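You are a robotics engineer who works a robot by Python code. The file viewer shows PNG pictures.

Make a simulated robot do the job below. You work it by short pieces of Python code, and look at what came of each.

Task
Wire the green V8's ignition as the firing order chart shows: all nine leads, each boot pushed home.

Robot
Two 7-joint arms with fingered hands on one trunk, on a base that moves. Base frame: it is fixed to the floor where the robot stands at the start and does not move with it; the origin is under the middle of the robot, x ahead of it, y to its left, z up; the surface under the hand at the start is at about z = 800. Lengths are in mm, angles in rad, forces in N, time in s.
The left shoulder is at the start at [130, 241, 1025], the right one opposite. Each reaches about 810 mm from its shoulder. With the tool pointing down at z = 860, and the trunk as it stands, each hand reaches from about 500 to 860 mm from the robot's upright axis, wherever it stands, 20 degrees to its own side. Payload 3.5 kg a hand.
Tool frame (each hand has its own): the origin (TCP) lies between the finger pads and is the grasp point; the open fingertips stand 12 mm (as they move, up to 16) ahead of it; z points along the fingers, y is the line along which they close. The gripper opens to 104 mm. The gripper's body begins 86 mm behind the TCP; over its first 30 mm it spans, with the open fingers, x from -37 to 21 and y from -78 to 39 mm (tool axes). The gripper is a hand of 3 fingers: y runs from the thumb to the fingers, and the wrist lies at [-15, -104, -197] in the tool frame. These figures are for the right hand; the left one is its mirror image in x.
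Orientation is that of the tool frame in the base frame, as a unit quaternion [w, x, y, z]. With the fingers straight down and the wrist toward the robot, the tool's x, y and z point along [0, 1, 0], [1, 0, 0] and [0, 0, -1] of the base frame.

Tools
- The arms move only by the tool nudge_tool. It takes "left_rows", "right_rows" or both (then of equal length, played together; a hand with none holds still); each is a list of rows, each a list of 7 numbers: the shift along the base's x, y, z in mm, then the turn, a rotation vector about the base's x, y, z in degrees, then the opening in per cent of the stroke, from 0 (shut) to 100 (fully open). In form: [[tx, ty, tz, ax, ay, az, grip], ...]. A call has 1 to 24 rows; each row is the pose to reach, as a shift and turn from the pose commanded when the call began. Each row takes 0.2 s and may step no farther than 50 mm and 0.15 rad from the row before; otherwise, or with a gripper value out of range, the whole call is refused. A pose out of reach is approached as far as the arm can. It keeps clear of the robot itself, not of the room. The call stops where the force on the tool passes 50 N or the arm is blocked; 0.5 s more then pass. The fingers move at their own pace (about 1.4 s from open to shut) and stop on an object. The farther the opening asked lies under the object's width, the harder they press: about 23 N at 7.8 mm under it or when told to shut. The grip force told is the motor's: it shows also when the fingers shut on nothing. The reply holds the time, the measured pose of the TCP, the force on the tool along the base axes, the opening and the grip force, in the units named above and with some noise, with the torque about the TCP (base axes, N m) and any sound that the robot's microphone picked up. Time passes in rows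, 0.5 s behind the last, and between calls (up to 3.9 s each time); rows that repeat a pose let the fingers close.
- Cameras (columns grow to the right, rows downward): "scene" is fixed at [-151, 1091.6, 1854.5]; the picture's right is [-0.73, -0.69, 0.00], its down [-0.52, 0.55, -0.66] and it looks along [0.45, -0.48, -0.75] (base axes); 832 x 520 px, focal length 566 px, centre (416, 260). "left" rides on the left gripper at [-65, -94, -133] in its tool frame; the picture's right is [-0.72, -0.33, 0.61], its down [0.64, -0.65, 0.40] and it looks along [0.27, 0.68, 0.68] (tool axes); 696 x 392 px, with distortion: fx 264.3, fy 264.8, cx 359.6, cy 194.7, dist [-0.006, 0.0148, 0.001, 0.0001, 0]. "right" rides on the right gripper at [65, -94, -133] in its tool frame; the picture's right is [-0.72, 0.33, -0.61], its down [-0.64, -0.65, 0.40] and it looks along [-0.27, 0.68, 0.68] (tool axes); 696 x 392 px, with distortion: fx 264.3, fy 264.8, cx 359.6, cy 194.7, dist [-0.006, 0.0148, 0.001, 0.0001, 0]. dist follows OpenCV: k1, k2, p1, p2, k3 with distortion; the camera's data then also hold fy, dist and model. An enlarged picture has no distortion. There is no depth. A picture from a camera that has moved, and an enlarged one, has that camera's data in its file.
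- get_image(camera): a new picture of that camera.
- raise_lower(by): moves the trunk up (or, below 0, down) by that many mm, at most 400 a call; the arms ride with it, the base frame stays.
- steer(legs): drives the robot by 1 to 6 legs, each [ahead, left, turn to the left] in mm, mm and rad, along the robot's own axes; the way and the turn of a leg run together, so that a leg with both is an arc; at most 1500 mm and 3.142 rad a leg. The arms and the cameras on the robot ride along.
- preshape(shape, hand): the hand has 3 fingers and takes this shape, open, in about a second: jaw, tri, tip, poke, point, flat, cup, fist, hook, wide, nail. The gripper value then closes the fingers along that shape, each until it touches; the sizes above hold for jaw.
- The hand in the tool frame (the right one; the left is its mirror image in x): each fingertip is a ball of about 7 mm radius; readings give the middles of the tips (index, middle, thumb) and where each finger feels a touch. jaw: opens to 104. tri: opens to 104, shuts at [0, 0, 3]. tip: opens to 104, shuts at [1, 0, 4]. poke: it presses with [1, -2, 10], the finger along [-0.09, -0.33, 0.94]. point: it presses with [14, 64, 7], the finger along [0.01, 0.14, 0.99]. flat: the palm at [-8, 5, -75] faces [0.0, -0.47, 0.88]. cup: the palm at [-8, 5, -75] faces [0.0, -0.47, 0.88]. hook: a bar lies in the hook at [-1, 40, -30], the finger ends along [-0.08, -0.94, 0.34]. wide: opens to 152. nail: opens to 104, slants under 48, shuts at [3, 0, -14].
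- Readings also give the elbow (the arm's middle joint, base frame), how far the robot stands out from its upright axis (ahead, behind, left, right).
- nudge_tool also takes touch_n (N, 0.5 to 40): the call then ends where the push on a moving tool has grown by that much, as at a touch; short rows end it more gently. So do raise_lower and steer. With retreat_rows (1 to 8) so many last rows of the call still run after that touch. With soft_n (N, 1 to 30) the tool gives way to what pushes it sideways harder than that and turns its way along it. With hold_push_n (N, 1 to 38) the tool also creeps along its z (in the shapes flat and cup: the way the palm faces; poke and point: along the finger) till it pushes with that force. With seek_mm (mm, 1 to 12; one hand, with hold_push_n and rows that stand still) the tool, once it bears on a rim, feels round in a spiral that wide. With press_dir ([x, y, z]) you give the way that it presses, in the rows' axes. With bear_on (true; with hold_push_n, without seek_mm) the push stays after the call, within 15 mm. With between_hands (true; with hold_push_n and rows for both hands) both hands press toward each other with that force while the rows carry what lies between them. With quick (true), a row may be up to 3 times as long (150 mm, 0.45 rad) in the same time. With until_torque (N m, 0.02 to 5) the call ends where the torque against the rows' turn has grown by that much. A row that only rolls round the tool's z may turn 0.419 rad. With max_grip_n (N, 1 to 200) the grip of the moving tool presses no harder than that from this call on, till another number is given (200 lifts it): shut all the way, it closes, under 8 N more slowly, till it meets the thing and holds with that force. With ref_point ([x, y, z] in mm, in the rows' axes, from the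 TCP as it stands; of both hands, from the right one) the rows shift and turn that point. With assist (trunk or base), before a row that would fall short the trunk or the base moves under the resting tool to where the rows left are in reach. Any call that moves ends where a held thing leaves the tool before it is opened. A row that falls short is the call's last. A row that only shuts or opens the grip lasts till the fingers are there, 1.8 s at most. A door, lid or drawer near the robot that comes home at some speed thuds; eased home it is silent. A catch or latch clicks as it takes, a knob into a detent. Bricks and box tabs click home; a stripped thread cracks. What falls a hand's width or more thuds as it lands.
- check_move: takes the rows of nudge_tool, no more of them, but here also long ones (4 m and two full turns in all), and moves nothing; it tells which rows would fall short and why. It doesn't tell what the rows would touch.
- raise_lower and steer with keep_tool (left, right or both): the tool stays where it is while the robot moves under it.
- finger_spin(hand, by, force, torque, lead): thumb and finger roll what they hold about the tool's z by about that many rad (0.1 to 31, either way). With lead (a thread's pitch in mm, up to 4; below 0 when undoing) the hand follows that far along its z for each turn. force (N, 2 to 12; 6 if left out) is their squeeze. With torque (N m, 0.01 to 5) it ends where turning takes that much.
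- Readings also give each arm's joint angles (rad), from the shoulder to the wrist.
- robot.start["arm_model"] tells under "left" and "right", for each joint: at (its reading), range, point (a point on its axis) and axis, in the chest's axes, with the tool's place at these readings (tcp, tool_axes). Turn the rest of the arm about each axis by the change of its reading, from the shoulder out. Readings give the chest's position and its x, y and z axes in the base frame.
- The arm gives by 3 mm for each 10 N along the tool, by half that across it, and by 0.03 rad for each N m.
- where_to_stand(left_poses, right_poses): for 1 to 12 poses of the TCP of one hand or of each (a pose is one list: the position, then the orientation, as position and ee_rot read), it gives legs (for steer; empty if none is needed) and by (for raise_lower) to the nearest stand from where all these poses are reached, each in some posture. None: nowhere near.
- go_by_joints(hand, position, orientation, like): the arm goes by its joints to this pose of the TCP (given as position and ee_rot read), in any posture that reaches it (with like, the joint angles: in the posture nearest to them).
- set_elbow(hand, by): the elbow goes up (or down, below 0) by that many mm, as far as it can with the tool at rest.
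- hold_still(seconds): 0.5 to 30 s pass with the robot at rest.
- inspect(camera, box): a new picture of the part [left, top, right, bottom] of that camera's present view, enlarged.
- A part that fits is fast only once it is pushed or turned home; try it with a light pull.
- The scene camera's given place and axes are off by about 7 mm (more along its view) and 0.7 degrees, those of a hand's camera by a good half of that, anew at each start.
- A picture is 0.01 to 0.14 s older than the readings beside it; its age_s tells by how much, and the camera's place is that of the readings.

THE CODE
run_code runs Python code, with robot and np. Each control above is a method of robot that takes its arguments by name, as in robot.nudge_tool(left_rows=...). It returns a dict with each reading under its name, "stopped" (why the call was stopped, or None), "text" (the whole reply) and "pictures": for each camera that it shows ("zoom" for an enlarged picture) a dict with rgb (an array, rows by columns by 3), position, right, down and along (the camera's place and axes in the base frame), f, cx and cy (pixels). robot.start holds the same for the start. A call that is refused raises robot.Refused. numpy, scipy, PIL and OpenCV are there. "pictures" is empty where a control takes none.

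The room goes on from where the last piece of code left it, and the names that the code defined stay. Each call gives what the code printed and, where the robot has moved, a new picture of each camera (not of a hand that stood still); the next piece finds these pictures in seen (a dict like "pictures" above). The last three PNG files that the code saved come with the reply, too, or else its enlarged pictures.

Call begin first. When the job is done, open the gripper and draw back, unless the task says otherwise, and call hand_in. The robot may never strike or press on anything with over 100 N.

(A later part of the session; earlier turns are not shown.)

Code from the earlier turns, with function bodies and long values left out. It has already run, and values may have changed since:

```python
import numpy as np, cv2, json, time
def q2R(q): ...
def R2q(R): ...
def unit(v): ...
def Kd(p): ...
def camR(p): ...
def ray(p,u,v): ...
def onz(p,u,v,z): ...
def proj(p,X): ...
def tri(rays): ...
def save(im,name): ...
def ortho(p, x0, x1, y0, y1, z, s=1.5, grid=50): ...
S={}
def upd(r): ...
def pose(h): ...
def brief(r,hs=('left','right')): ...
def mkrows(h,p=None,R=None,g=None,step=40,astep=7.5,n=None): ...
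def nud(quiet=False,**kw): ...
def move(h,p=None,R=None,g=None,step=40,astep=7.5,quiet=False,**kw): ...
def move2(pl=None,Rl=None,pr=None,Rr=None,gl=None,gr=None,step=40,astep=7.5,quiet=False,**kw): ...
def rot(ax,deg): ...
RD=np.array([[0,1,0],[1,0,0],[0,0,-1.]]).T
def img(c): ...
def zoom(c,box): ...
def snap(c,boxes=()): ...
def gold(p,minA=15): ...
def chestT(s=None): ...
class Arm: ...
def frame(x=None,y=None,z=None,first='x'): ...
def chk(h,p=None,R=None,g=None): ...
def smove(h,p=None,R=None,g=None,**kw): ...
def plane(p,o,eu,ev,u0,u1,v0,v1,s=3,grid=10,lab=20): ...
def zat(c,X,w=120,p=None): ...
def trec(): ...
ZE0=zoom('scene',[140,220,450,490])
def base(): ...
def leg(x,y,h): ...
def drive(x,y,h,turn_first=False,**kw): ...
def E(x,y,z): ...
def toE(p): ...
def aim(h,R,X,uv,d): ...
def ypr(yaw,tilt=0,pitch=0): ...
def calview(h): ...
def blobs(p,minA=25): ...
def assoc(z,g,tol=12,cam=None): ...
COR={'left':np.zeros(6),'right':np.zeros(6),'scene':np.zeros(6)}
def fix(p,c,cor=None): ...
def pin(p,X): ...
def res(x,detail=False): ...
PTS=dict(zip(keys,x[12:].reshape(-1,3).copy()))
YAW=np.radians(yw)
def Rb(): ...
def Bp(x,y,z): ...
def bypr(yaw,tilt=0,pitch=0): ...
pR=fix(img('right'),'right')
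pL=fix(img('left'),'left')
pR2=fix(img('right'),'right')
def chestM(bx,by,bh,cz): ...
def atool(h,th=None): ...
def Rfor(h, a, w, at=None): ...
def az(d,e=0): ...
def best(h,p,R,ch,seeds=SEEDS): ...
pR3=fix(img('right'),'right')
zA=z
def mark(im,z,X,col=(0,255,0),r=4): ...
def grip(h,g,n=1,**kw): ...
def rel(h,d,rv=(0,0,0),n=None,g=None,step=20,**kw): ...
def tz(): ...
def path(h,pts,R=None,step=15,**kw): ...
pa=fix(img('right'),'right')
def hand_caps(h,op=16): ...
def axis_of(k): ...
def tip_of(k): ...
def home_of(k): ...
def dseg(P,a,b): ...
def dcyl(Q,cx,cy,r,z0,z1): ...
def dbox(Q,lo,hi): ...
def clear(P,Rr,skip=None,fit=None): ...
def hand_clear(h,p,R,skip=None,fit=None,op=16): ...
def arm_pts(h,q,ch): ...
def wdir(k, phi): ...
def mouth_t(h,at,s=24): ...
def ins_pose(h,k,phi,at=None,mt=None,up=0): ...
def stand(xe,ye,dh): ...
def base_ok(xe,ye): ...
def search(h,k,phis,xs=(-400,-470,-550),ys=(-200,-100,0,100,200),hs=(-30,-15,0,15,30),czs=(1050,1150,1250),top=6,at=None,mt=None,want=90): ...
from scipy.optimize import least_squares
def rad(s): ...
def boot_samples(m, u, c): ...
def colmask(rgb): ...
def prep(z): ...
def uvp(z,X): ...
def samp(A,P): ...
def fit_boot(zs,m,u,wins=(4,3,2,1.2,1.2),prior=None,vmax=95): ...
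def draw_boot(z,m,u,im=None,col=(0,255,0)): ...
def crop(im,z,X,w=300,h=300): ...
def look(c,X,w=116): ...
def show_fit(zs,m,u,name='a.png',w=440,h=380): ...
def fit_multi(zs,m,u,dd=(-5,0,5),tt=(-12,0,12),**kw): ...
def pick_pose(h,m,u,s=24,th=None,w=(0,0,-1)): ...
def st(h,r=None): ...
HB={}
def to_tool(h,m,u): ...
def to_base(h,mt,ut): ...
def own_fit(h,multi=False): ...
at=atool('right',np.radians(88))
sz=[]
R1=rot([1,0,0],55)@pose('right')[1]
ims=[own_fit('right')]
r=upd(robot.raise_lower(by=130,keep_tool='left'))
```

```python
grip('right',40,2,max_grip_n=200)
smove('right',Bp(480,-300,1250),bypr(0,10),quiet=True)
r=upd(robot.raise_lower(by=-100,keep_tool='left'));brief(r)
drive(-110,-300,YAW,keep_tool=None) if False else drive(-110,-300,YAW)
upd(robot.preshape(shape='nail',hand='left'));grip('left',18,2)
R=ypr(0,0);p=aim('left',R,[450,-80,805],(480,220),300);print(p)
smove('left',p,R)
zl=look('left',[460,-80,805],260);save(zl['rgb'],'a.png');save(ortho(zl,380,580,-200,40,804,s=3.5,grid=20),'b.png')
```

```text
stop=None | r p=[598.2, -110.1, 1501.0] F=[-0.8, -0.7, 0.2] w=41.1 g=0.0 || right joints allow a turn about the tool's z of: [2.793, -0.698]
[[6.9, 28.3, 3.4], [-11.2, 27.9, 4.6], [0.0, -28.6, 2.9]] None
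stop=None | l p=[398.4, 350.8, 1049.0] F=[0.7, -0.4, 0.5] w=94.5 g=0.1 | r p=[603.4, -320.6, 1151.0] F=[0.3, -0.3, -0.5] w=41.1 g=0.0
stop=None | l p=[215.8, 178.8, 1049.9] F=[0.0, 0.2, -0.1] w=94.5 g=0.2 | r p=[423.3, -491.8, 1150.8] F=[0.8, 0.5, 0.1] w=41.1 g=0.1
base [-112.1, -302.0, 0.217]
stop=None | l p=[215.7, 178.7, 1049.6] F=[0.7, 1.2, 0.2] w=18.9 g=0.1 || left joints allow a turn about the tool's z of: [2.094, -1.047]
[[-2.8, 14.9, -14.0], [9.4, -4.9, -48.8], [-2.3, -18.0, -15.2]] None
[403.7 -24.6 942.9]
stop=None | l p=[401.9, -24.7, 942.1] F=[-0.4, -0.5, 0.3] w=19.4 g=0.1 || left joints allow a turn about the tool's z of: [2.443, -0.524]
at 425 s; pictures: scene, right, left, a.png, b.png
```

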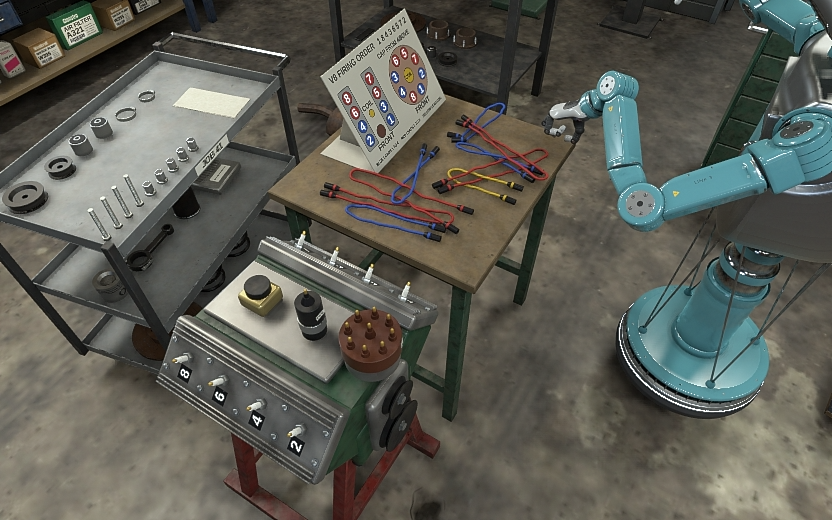

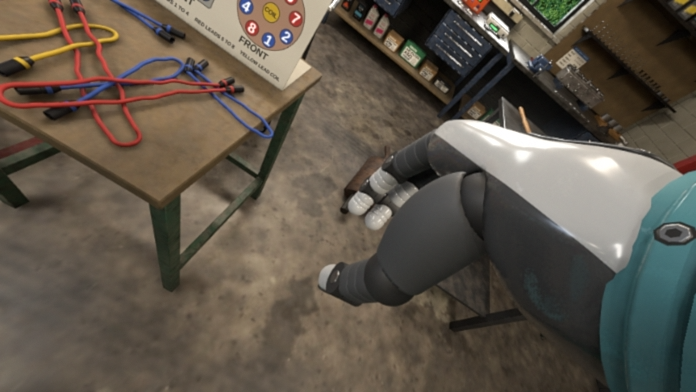

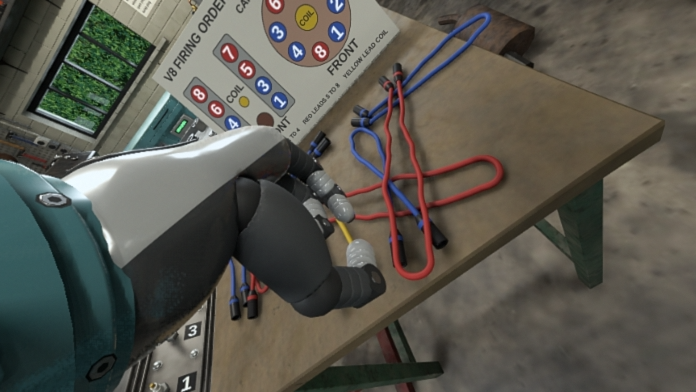

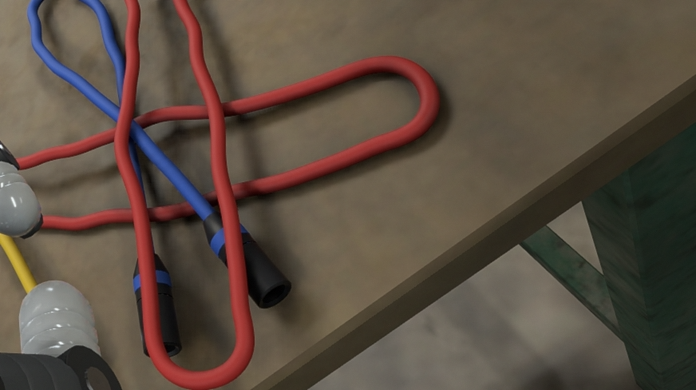

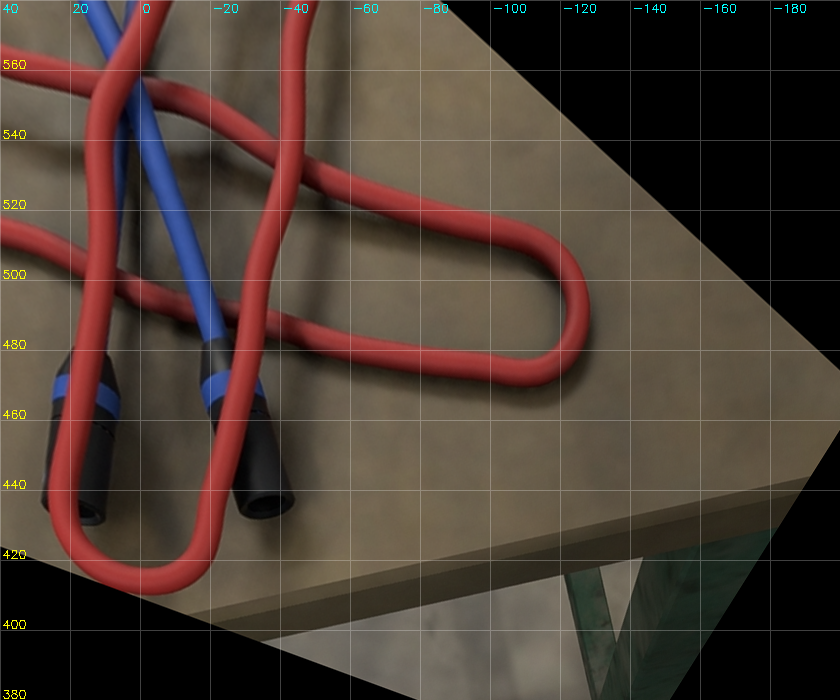

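```python
zr=look('right',[420,0,815],116)
save(np.hstack([ortho(zl,390,470,-50,50,z,s=4,grid=10) for z in (812,820,828)]),'a.png')
save(np.hstack([ortho(zr,390,470,-50,50,z,s=4,grid=10) for z in (812,820,828)]),'b.png')
```

```text
at 425 s; pictures: a.png, b.png
```

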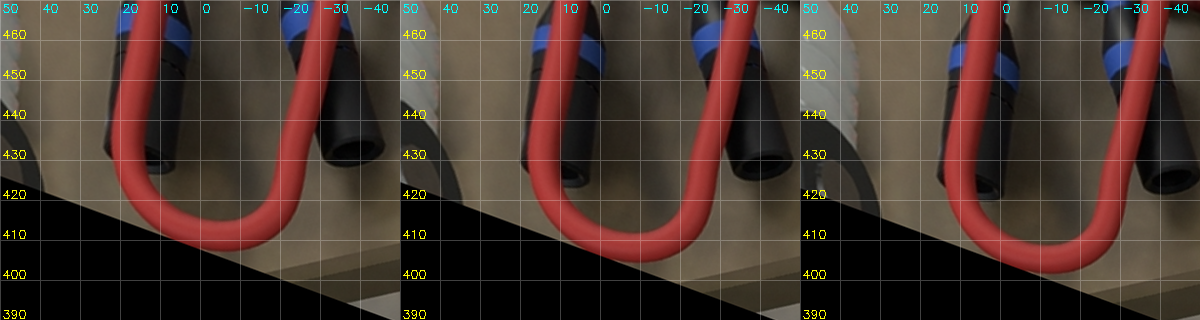

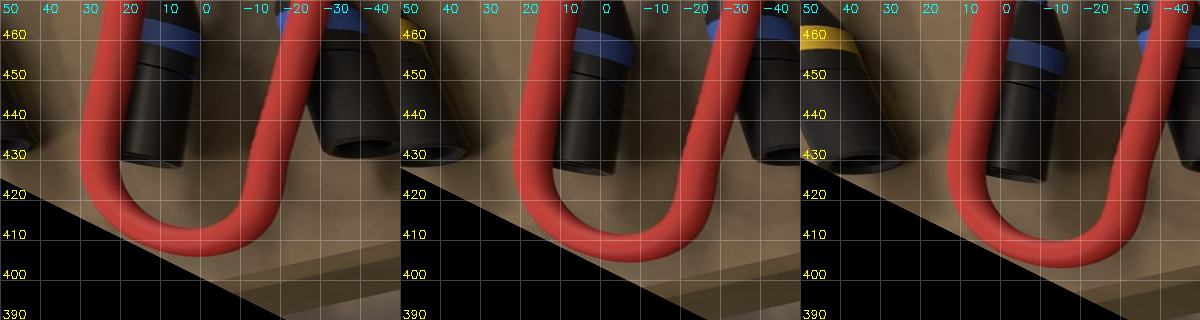

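```python
def nail_pose(h,ap,azd,zball):
    R=rot([0,0,1],azd)@RD;return np.array([ap[0],ap[1],zball])-R@[(-2.7 if h=='left' else 2.7),-1,-14],R
pn,Rn=nail_pose('left',[407,-10],-8,811)
smove('left',pn+[0,0,60],Rn,g=21)
r=move('left',pn,Rn,step=6,touch_n=2.5);st('left',r)
r=nud(left_rows=[[0,0,0,0,0,0,0]]*3,max_grip_n=8);st('left',r)
save(look('left',pose('left')[0]+[0,0,14],160)['rgb'],'a.png')
r=rel('left',[0,0,60],step=10);st('left',r)
save(look('left',pose('left')[0]+[0,0,14],160)['rgb'],'b.png')
```

```text
stop=None | l p=[409.4, -8.1, 857.5] F=[-0.2, 0.0, 0.3] w=21.5 g=0.0 || left joints allow a turn about the tool's z of: [1.745, -2.443]
stop=None | l p=[409.3, -6.5, 797.2] F=[1.1, -0.2, 0.0] w=21.5 g=0.0 || left joints allow a turn about the tool's z of: [1.571, -2.269]
 tips [[-2.1, 18.1, -13.8], [9.3, -4.5, -47.8], [-2.8, -19.0, -14.5]] touch None
stop=None | l p=[409.1, -6.3, 796.7] F=[-0.4, -0.8, 0.1] w=0.0 g=8.2 || left joints allow a turn about the tool's z of: [1.571, -2.269]
 tips [[-9.4, 3.6, -14.6], [9.1, -2.9, -51.8], [-2.6, -11.3, -15.0]] touch None
stop=None | l p=[410.2, -5.7, 855.5] F=[-0.4, -0.3, -0.2] w=0.1 g=8.3 || left joints allow a turn about the tool's z of: [1.745, -1.396]
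 tips [[-4.0, 4.4, -14.6], [8.9, -1.1, -59.4], [-2.6, -11.3, -15.0]] touch None
at 433 s; pictures: scene, left, a.png, b.png
```

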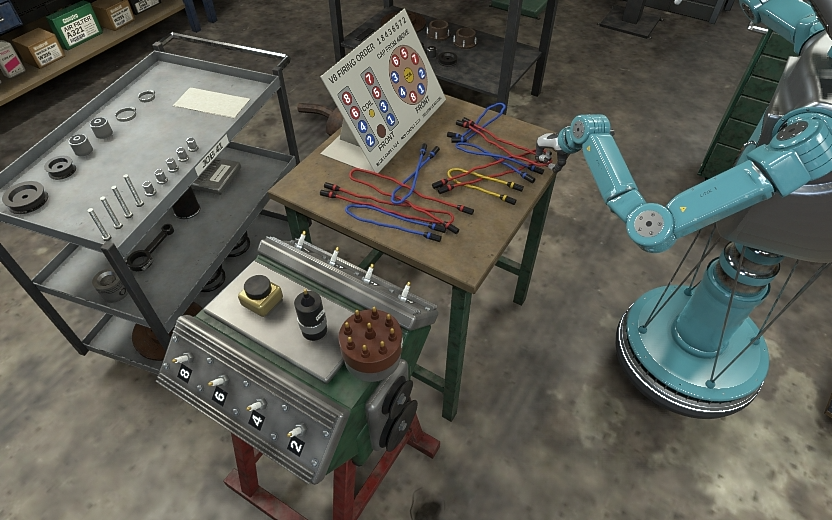

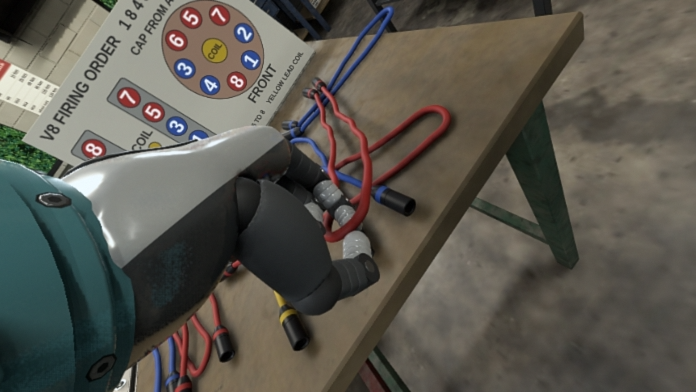

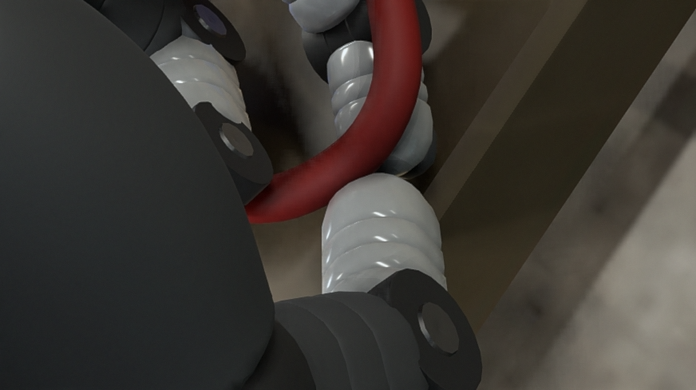

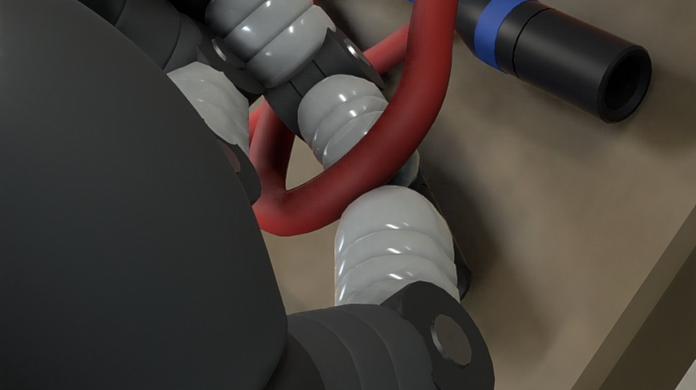

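```python
def arc_pts(ap,bt,L,fs):
    ap=np.array(ap[:2],float);bt=np.array(bt[:2],float);d=unit(ap-bt)
    return [[*(bt+d*L*np.sin(np.radians(f))),800+L*np.cos(np.radians(f))] for f in fs]
path('left',arc_pts([410,-6],[742,-62],338,(70,60,50)),step=15)
r=upd(robot.steer(legs=[[170,30,0]],keep_tool='left'));brief(r);print(base())
r=upd(robot.raise_lower(by=80,keep_tool='both'));print(S['chest position'])
path('left',arc_pts([410,-6],[742,-62],345,(40,30,20))+[[660,-50,1190],[650,-50,1260]],step=15)
upd(robot.hold_still(seconds=2))
save(zoom('scene',[400,0,640,200])['rgb'],'b.png')
```

```text
stop=None | l p=[484.7, -21.6, 1019.0] F=[0.8, -0.3, 0.1] w=0.1 g=8.4 || left joints allow a turn about the tool's z of: [1.047, -1.745]
stop=None | l p=[483.6, -21.6, 1019.0] F=[0.1, 0.4, -0.6] w=0.1 g=7.9 | r p=[579.7, -426.4, 1150.8] F=[0.5, -0.3, -0.4] w=41.1 g=0.0
[  44.4 -231.1    0.2]
[77.7, -226.7, 1249.1]
stop=None | l p=[651.2, -49.6, 1248.1] F=[0.6, -0.3, -0.1] w=0.1 g=8.0 || left joints allow a turn about the tool's z of: [0.524, -1.047]
stop=None | l p=[651.2, -49.8, 1259.0] F=[0.1, 0.1, -1.7] w=0.1 g=7.9 || left joints allow a turn about the tool's z of: [0.524, -0.873]
at 451 s; pictures: scene, right, left, b.png
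```

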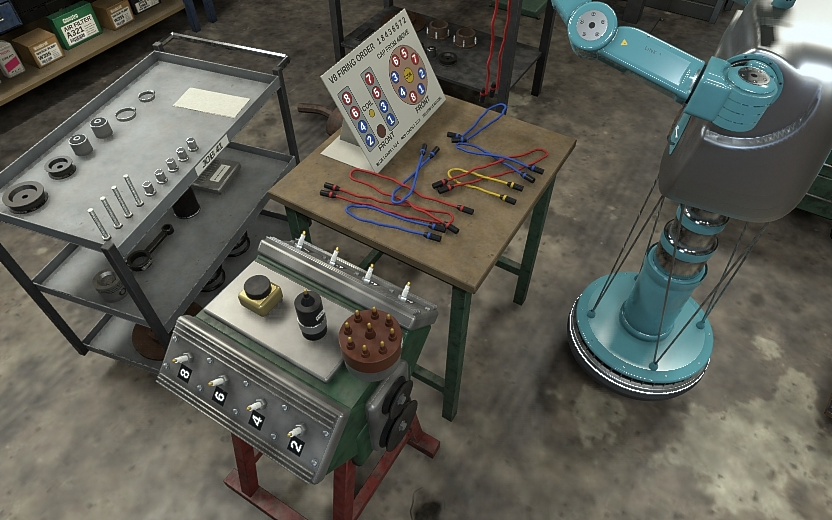

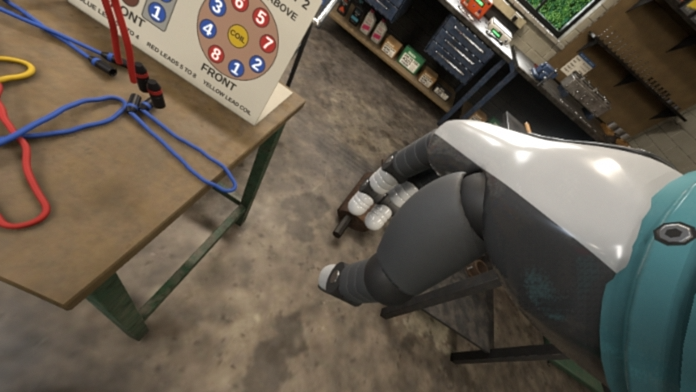

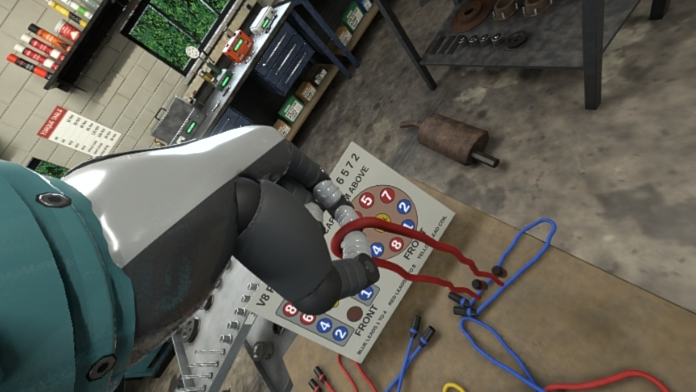

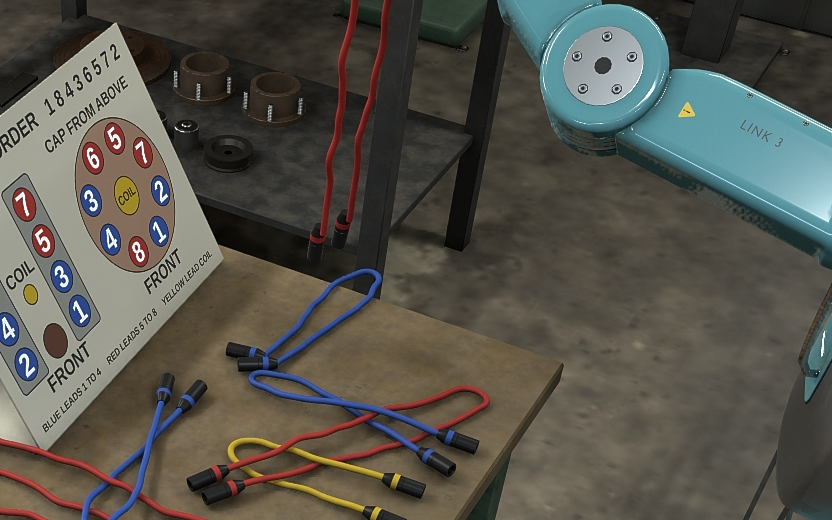

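```python
smove('right',[640,-190,940],rot([0,0,1],0)@rot([1,0,0],30)@RD,g=36)
print(S['right_joint angles'])
ims=[]
for i in range(4):
    upd(robot.hold_still(seconds=1.3))
    z=look('right',[650,-55,915],170);ims.append(plane(z,[650,-60,915],unit(np.cross([650,-60,915]-z['position'],[0,0,1])),[0,0,-1],-50,50,-50,50,s=3.4))
save(np.hstack(ims),'a.png');save(z['rgb'],'b.png')
```

```text
stop=None | r p=[638.8, -192.1, 938.7] F=[0.3, -0.4, 0.5] w=37.5 g=0.0 || right joints allow a turn about the tool's z of: [1.92, -0.698]
[0.777, 0.4, -0.735, 1.625, 0.461, -1.122, 1.143]
at 463 s; pictures: scene, right, a.png, b.png
```

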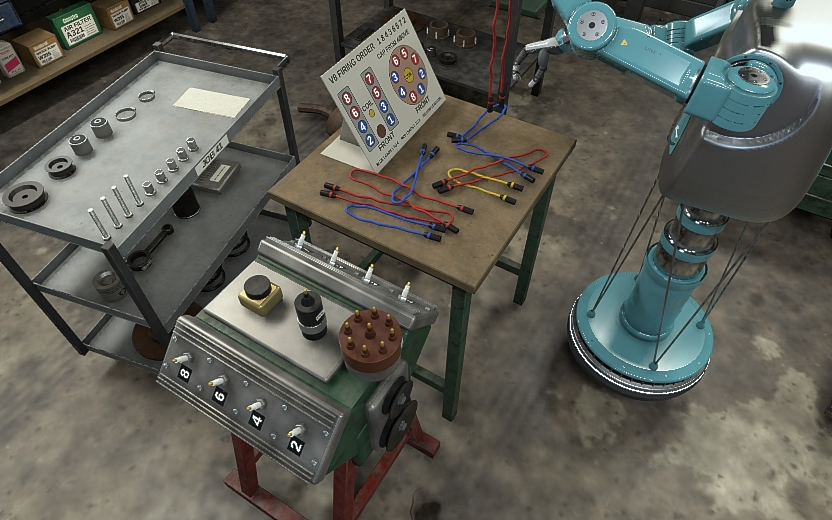

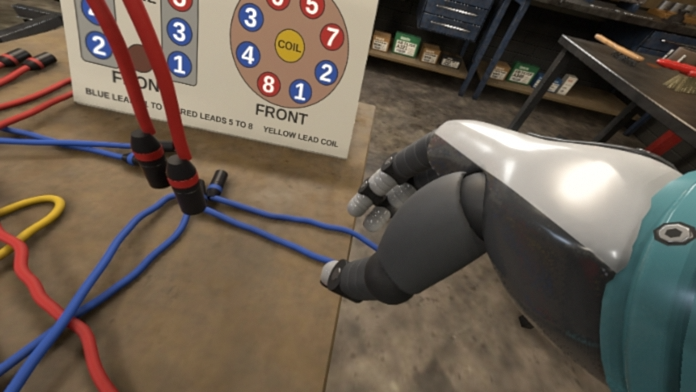

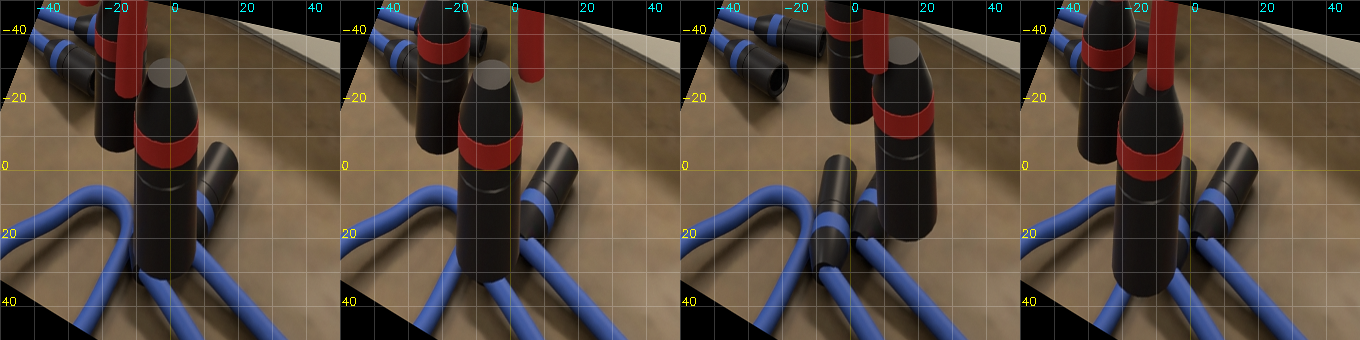

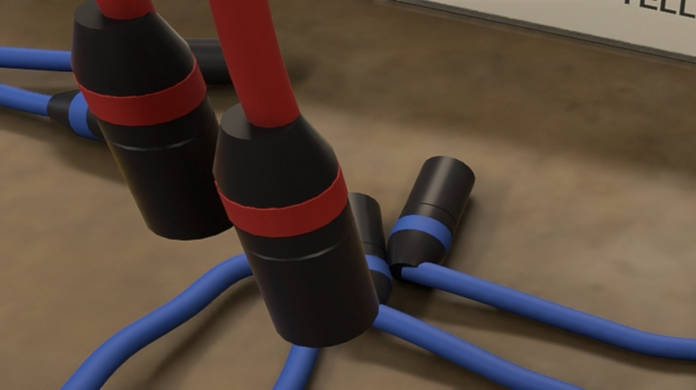

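```python
move('right',[600,-230,930],quiet=True)
path('left',[[612,-75,1200]],step=6)
path('left',[[612,-75,1165]],step=3)
ims=[]
for i in range(3):
    upd(robot.hold_still(seconds=1.4))
    z=look('right',[612,-85,825],170);ims.append(plane(z,[612,-85,825],unit(np.cross([612,-85,825]-z['position'],[0,0,1])),[0,0,-1],-50,50,-50,50,s=3.4))
save(np.hstack(ims),'a.png');save(z['rgb'],'b.png')
zs_=look('scene',[612,-75,825],100);save(zs_['rgb'],'c.png')
```

```text
stop=None | l p=[610.9, -75.0, 1200.4] F=[-0.4, -1.1, -0.7] w=0.1 g=8.3 || left joints allow a turn about the tool's z of: [1.222, -1.396]
stop=None | l p=[612.7, -75.6, 1165.0] F=[-0.3, 0.1, 0.0] w=0.1 g=8.3 || left joints allow a turn about the tool's z of: [1.222, -1.571]
at 480 s; pictures: scene, right, left, a.png, b.png, c.png
```

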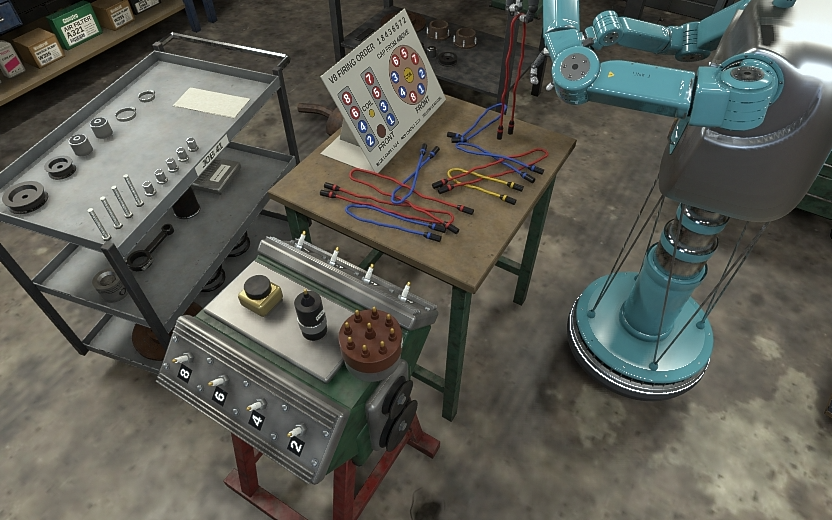

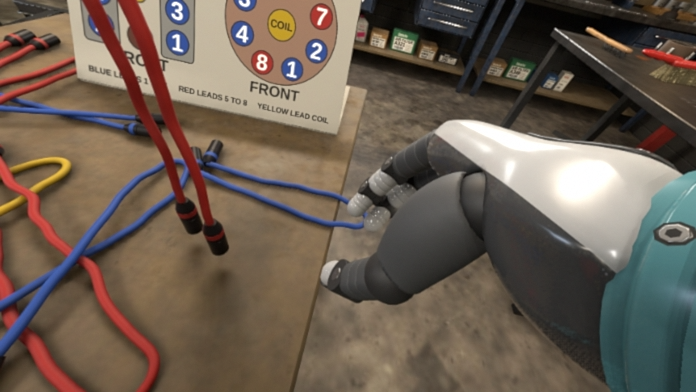

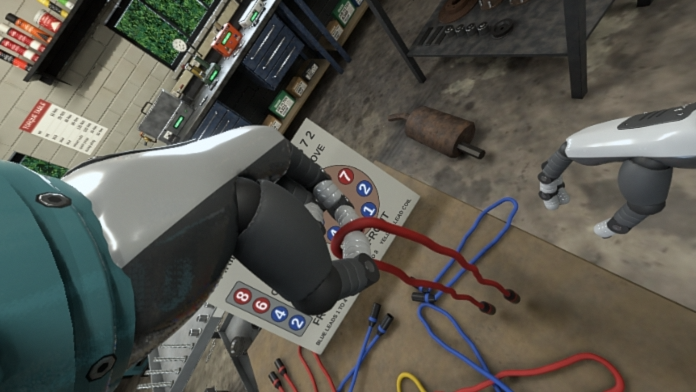

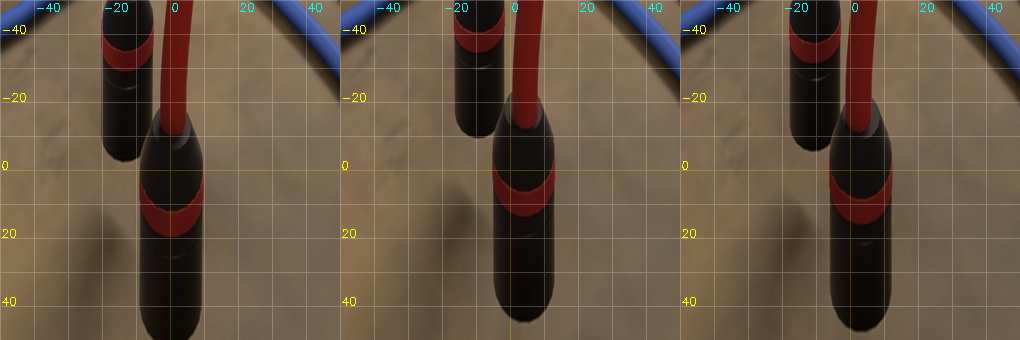

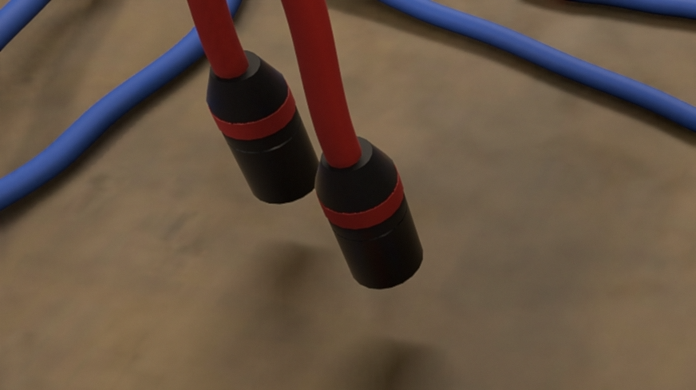

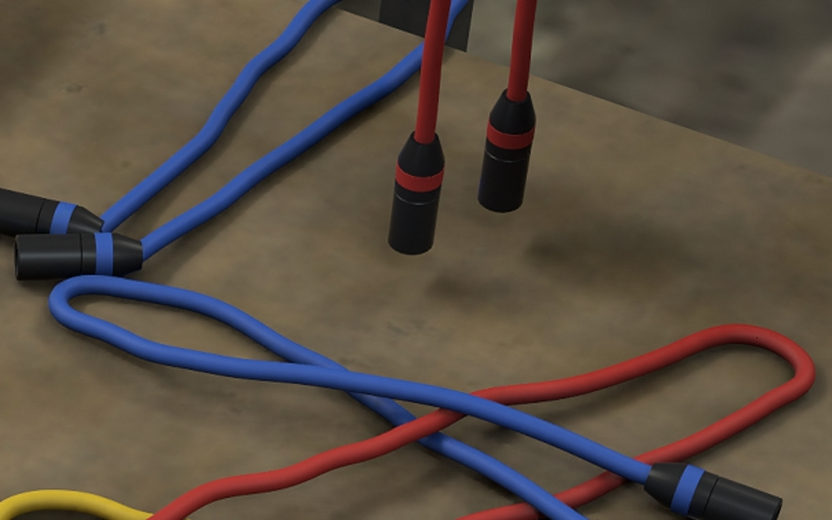

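```python
B=blobs(ZE0,10);Pm=[];Um=[]
uv0={k:proj(ZE0,PTS[k]) for k in PTS}
cc=np.array([b[:2] for b in B])
# common offset from the centre post
off=cc[np.argmin(np.linalg.norm(cc-[559,204],axis=1))]-uv0['cC'];print(off)
for k in PTS:
    d=np.linalg.norm(cc-(uv0[k]+off),axis=1)
    if d.min()<8: Pm.append(PTS[k]);Um.append(cc[d.argmin()])
print(len(Pm))
zcn=zoom('scene',[400,70,480,120]);zcl=zoom('scene',[340,150,420,200])
save(np.hstack([zcn['rgb'],zcl['rgb']]),'a.png')
print('corner r',tri([ray(zA,608,229),ray(pR2,342,133)]),tri([ray(zA,608,229),ray(pR3,316,242),ray(pa,331,189)]))
print('corner l',tri([ray(pL,440,124),ray(pR,218,44)]))
```

```text
[ -2.6 -12.4]
18
corner r (array([ 866.4, -116.1,  810.8]), [0.9052474922294217, 0.9052474922294836]) (array([ 869.9, -115.3,  803.2]), [0.775752968032388, 0.9458122555092451, 0.5103637423999026])
corner l (array([769.4, 289.2, 802.3]), [1.705442428087067, 1.7054424280871447])
at 480 s; pictures: a.png
```

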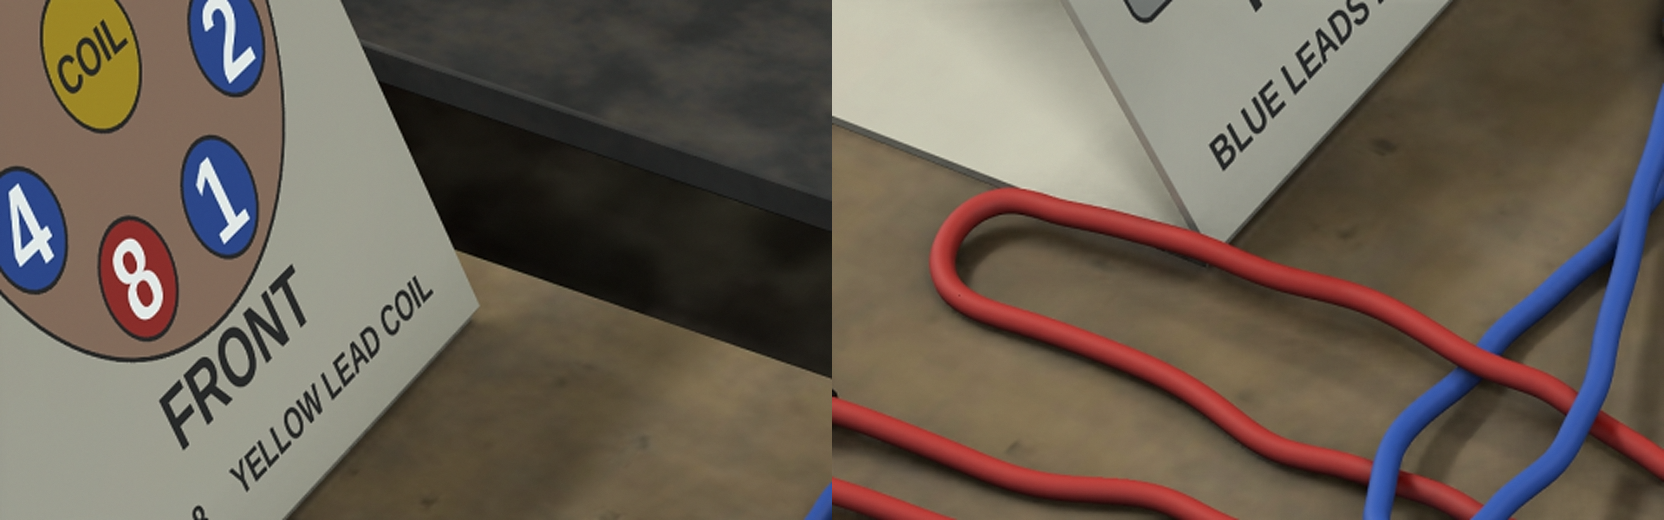

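```python
def rs(c):
    z=fix(ZE0,'scene',c);uv,d=pin(z,np.array(Pm));e=(uv-np.array(Um))*(d/z['f'])[:,None]
    z2=fix(zcn,'scene',c);uv2,d2=pin(z2,np.array([[869.9,-115.3,803.2],[816.5,-36,801]]));e2=(uv2-[[479,307],[429,502]])*(d2/z2['f'])[:,None]
    return np.r_[e.ravel(),e2.ravel(),c[:3]/10,c[3:]/.02]
so=least_squares(rs,np.zeros(6),loss='soft_l1',x_scale=[1,1,1,.001,.001,.001]);COR['scene']=so.x;print(so.x[:3],np.degrees(so.x[3:]).round(2).tolist(),so.fun[:-6].round(1))
def band_blobs(z,minA=40):
    m=prep(z)['col'].astype(np.uint8);n,lab,stt,c=cv2.connectedComponentsWithStats(m)
    return [(c[i,0],c[i,1],stt[i,4]) for i in range(1,n) if stt[i,4]>minA]
zs_=look('scene',[612,-75,835],100);zr=look('right',[612,-90,835],140)
print([np.round(b).tolist() for b in band_blobs(zs_)],[np.round(b).tolist() for b in band_blobs(zr)])
save(zs_['rgb'],'a.png');save(zr['rgb'],'b.png')
```

```text
[ 6.8 -0.3  6.3] [-0.66, -0.32, -0.4] [ 0.2  0.2  0.1  0.2  0.  -0.8 -0.3 -0.3  0.1  0.1 -0.2  0.2  0.1  0.   0.4  0.3  0.2  0.1 -0.5 -0.1 -0.2 -0.1  0.1  1.   0.3 -0.5 -0.3 -1.  -0.  -0.1  0.2  0.6  0.1
 -0.  -0.3  0.3 -0.7  0.8  0.8 -1.4]
[[346.0, 327.0, 48731.0], [500.0, 86.0, 3400.0], [481.0, 212.0, 611.0], [393.0, 255.0, 734.0], [37.0, 292.0, 665.0], [416.0, 515.0, 405.0]] [[111.0, 70.0, 9084.0], [307.0, 86.0, 8606.0], [580.0, 44.0, 6189.0], [225.0, 125.0, 2184.0], [359.0, 234.0, 2050.0]]
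at 480 s; pictures: a.png, b.png
```

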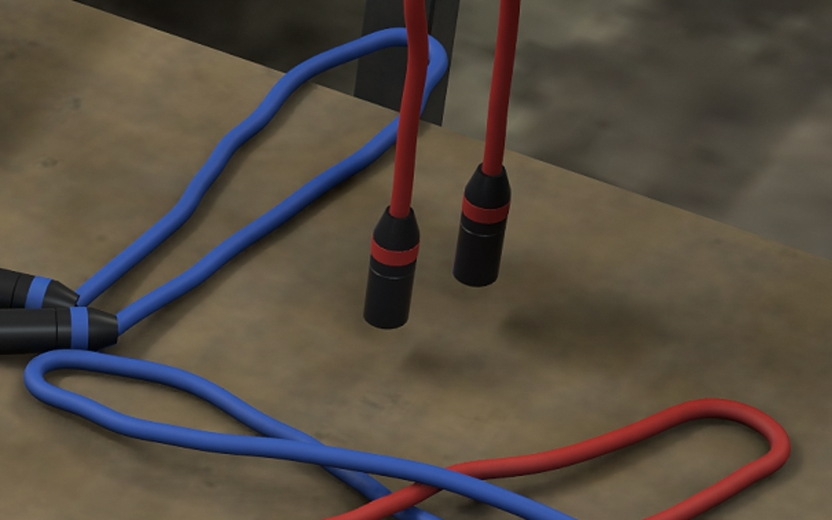

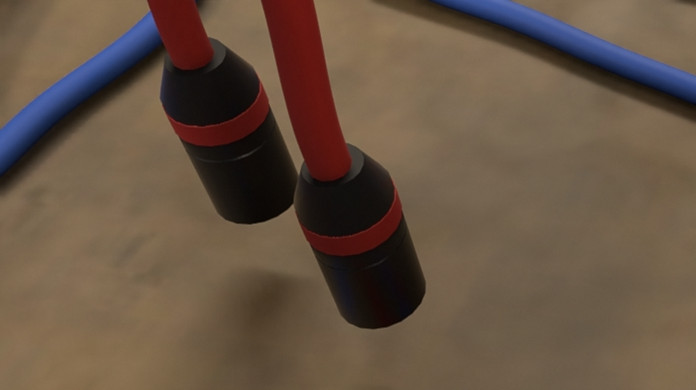

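```python
def band_tri(obs,u=(0,0,1)):
    u=unit(u);R_=[]
    for z,uv in obs:
        o,d=ray(z,*uv);vp=-unit(d-u*(d@u));R_.append((o-vp*6.3,d))
    X,e=tri(R_);return X-u*30,e
m,e=band_tri([(zs_,(481,212)),(zr,(359,234))]);print(m,e)
m,u,info=fit_boot([zs_,zr],m,[0,0,1],wins=(2,1.5,1.2));print(m,np.round(u,3).tolist(),info);show_fit([zs_,zr],m,u)
m2,e=band_tri([(zs_,(393,255)),(zr,(225,125))]);print(m2,e)
```

```text
[ 603.2 -101.4  819.7] [0.18876546088373086, 0.1887654608837721]
[ 602.6 -101.9  819.5] [-0.003, 0.004, 1.0] [(84, 93), (72, 93)]
[612.1 -62.6 817.8] [0.20437369390345947, 0.20437369390343602]
at 480 s; pictures: a.png
```

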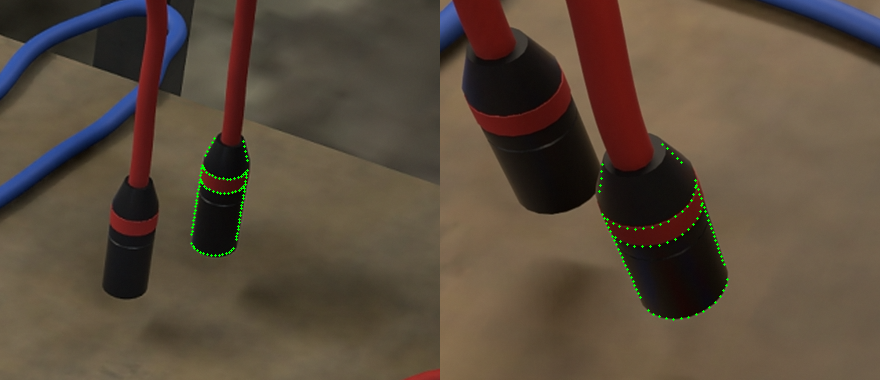

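```python
upd(robot.preshape(shape='tri',hand='right'));grip('right',36,3,max_grip_n=15)
def hang_pose(h,m,wdeg,th=30,s=26):
    at=atool(h,np.radians(th));R=Rfor(h,[0,0,-1],az(wdeg),at);return np.array(m)-R@(np.array([0,0,3.])+at*s),R,at
pg,Rg,at=hang_pose('right',m,85);print(pg)
smove('right',pg-az(85)*60+[0,0,10],Rg,quiet=True)
move('right',pg-az(85)*35,Rg,step=10,quiet=True)
r=move('right',pg,Rg,step=8);st('right',r)
zr=look('right',m+[0,0,25],140);zs_=look('scene',m+[0,0,25],80)
save(np.hstack([crop(draw_boot(z,m,u),z,m+u*22,500,390) for z in (zr,zs_)]),'a.png')
```

```text
stop=None | r p=[600.9, -228.5, 930.1] F=[0.1, -0.5, -0.2] w=37.0 g=0.1 || right joints allow a turn about the tool's z of: [2.618, -0.698]
[[7.8, 25.0, 3.3], [-9.4, 26.5, 4.2], [-0.2, -27.5, 3.3]] None
[ 602.5 -103.4  848.1]
stop=None | r p=[602.2, -103.3, 848.7] F=[0.3, -0.2, 0.6] w=37.2 g=0.0 || right joints allow a turn about the tool's z of: [1.396, -1.745]
 tips [[7.8, 25.0, 3.3], [-9.4, 26.5, 4.2], [-0.2, -27.5, 3.3]] touch None
at 486 s; pictures: scene, right, a.png
```

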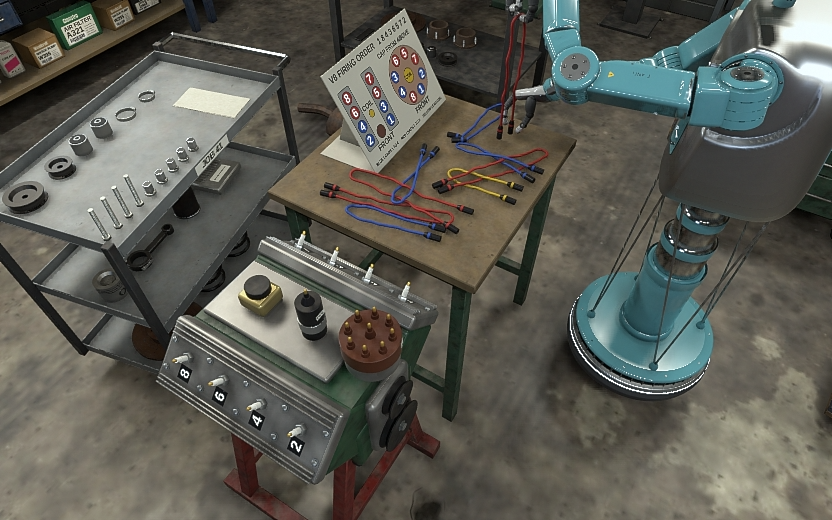

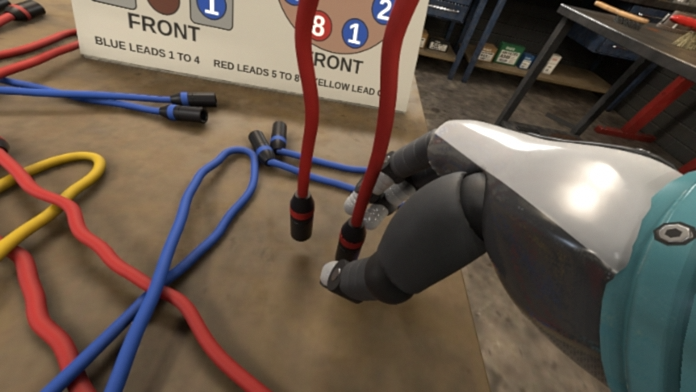

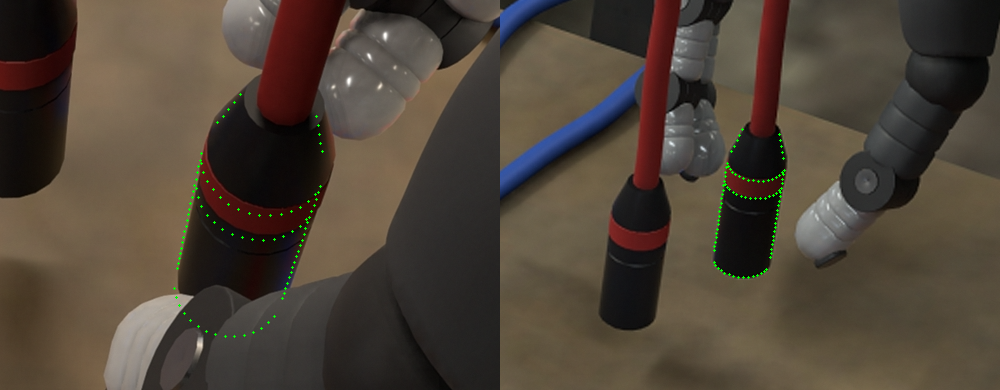

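```python
r=nud(right_rows=[[0,0,0,0,0,0,0]]*3,max_grip_n=15);st('right',r)
def two_fit(h,cams,multi=False,name='a.png',wins=(4,3,2,1.2,1.2)):
    mt,ut=HB[h];m,u=to_base(h,mt,ut)
    zs=[look(c,m+u*22,80 if c=='scene' else 130 if c==h else 116) for c in cams]
    m2,u2,info=(fit_multi if multi else fit_boot)(zs,m,u,wins=wins)
    HB[h]=to_tool(h,m2,u2);mt,ut=HB[h]
    print(' in hand: mouth',mt.round(1),'s26',(mt+ut*26).round(1),'a',(-ut).round(3).tolist(),'th %.1f'%np.degrees(np.arctan2(abs(ut[0]),-ut[2])),info,'w',S[h+'_grip_width'],'| base',m2.round(1))
    show_fit(zs,m2,u2,name);return zs
HB['right']=(np.array([0,0,3.])+at*26,-at)
two_fit('right',['right','scene'],True)
r=upd(robot.hold_still(seconds=10));st('right',r)
two_fit('right',['right','scene'],name='b.png');
```

```text
stop=None | r p=[602.1, -103.5, 848.8] F=[0.3, -0.4, 0.5] w=6.6 g=11.2 || right joints allow a turn about the tool's z of: [1.396, -1.745]
 tips [[8.4, 3.3, 2.5], [-8.3, 12.0, 2.8], [1.5, -11.1, 2.2]] touch [[6.9, 5.3, -1.1], [-7.3, 8.7, 3.9], [0.1, -6.0, 2.3]]
 in hand: mouth [-15.4   3.2  27.9] s26 [-5.2  3.2  4. ] a [-0.391, 0.002, 0.92] th 23.0 [(30, 44), (41, 42)] w 6.6 | base [ 605.4 -103.1  816.9]
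 tips [[9.2, 1.6, 4.0], [-9.4, 13.2, 5.3], [1.1, -9.4, 2.4]] touch [[8.1, 4.9, -3.1], [-6.1, 9.1, 3.8], [0.7, -5.5, 2.2]]
 in hand: mouth [-14.7   5.   28.4] s26 [-5.2  4.1  4.2] a [-0.366, 0.033, 0.93] th 21.5 [(31, 46), (41, 43)] w 5.0 | base [ 607.3 -102.5  816.8]
at 502 s; pictures: scene, right, a.png, b.png
```

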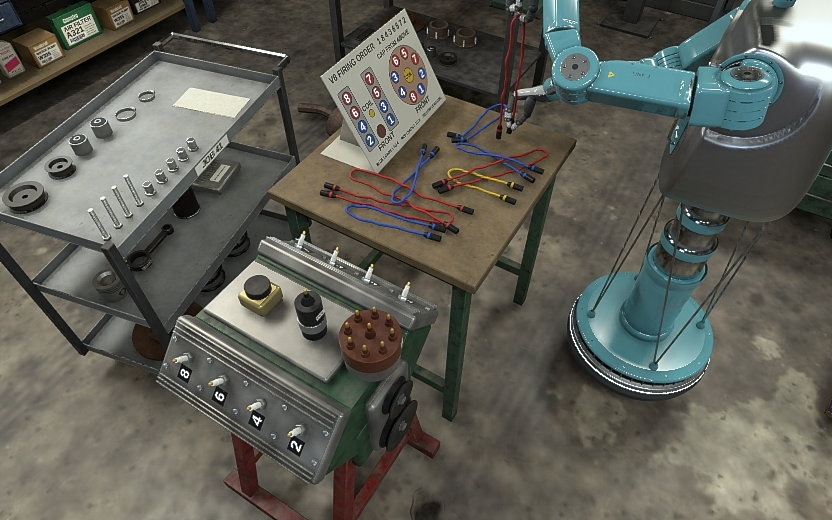

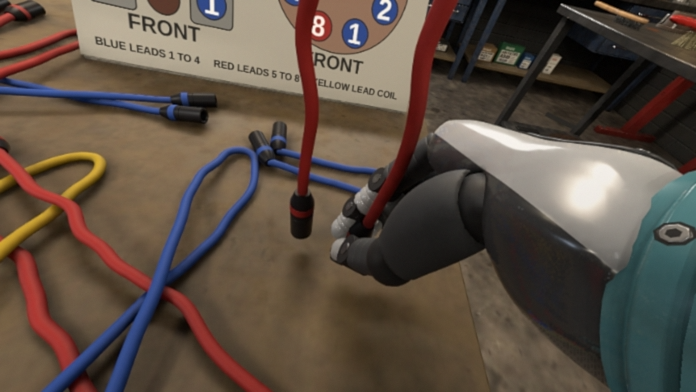

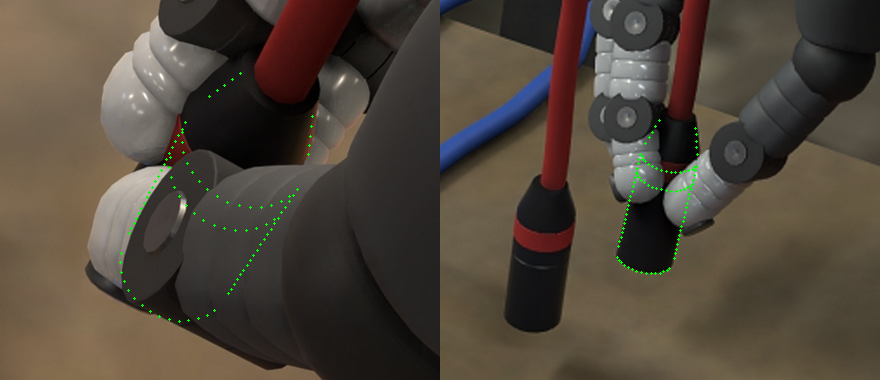

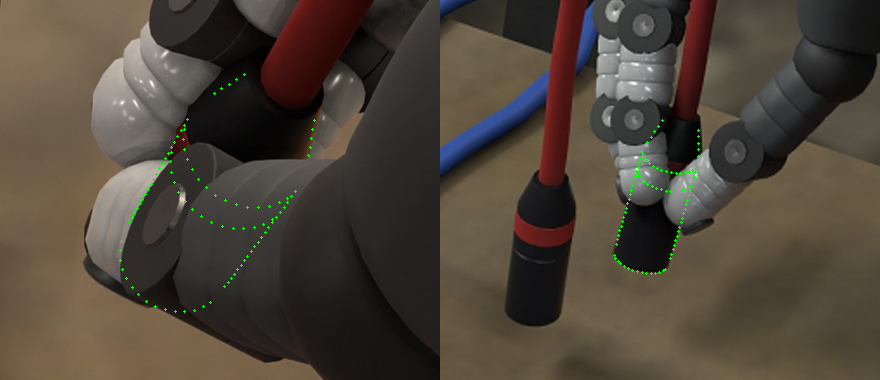

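```python
r=nud(right_rows=[[0,0,0,0,0,0,g] for g in (8,12,16,22,28,30)],max_grip_n=200)
upd(robot.hold_still(seconds=3))
r=nud(right_rows=[[0,0,0,0,0,0,g] for g in (24,20,17,14)]);st('right',r)
r=nud(right_rows=[[0,0,0,0,0,0,8]]*2);st('right',r)
HB['right']=(np.array([0,0,3.])+at*26,-at)
two_fit('right',['right','scene'],True)
for i in range(2):
    r=upd(robot.hold_still(seconds=12));st('right',r);print(S['right_grip_force'])
    two_fit('right',['right','scene'],name='b.png');
```

```text
stop=None | r p=[602.1, -103.5, 848.6] F=[-0.4, 1.1, -0.9] w=28.6 g=0.1 || right joints allow a turn about the tool's z of: [1.396, -1.745]
stop=None | r p=[602.1, -103.5, 848.6] F=[0.7, -1.2, -0.5] w=13.4 g=3.2 || right joints allow a turn about the tool's z of: [1.396, -1.745]
 tips [[9.2, 13.0, 3.8], [-8.7, 13.7, 1.8], [1.5, -12.2, 2.1]] touch [[5.1, 8.8, 2.5], [-6.5, 8.9, 3.1], [-0.4, -5.8, 1.7]]
stop=None | r p=[602.1, -103.5, 848.6] F=[0.3, -1.0, 0.7] w=12.5 g=13.5 || right joints allow a turn about the tool's z of: [1.396, -1.745]
 tips [[8.8, 12.2, 3.7], [-9.8, 13.1, 3.1], [1.3, -9.9, 1.4]] touch [[6.3, 9.1, 1.9], [-7.8, 8.0, 4.6], [-0.1, -4.7, 1.4]]
 in hand: mouth [-15.6   3.4  27.2] s26 [-4.1  4.7  3.9] a [-0.443, -0.052, 0.895] th 26.4 [(25, 36), (61, 66)] w 12.5 | base [ 605.4 -103.7  817.3]
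 tips [[8.5, 12.1, 2.3], [-9.0, 12.0, 3.3], [1.4, -10.7, 3.1]] touch [[5.7, 8.4, 2.2], [-5.9, 9.2, 4.3], [0.4, -5.4, 1.7]]
10.1
 in hand: mouth [-15.4   4.   27.5] s26 [-4.6  4.8  3.9] a [-0.414, -0.032, 0.91] th 24.5 [(19, 36), (63, 67)] w 11.2 | base [ 606.  -103.4  817. ]
 tips [[8.5, 12.1, 2.3], [-9.0, 12.0, 3.3], [1.4, -10.7, 3.1]] touch [[5.6, 8.4, 1.8], [-6.1, 9.1, 5.6], [-0.1, -4.8, 2.3]]
10.0
 in hand: mouth [-15.4   3.8  27.5] s26 [-4.8  4.8  3.7] a [-0.409, -0.037, 0.912] th 24.2 [(18, 34), (63, 67)] w 11.2 | base [ 605.9 -103.4  817.1]
at 536 s; pictures: scene, right, a.png, b.png
```

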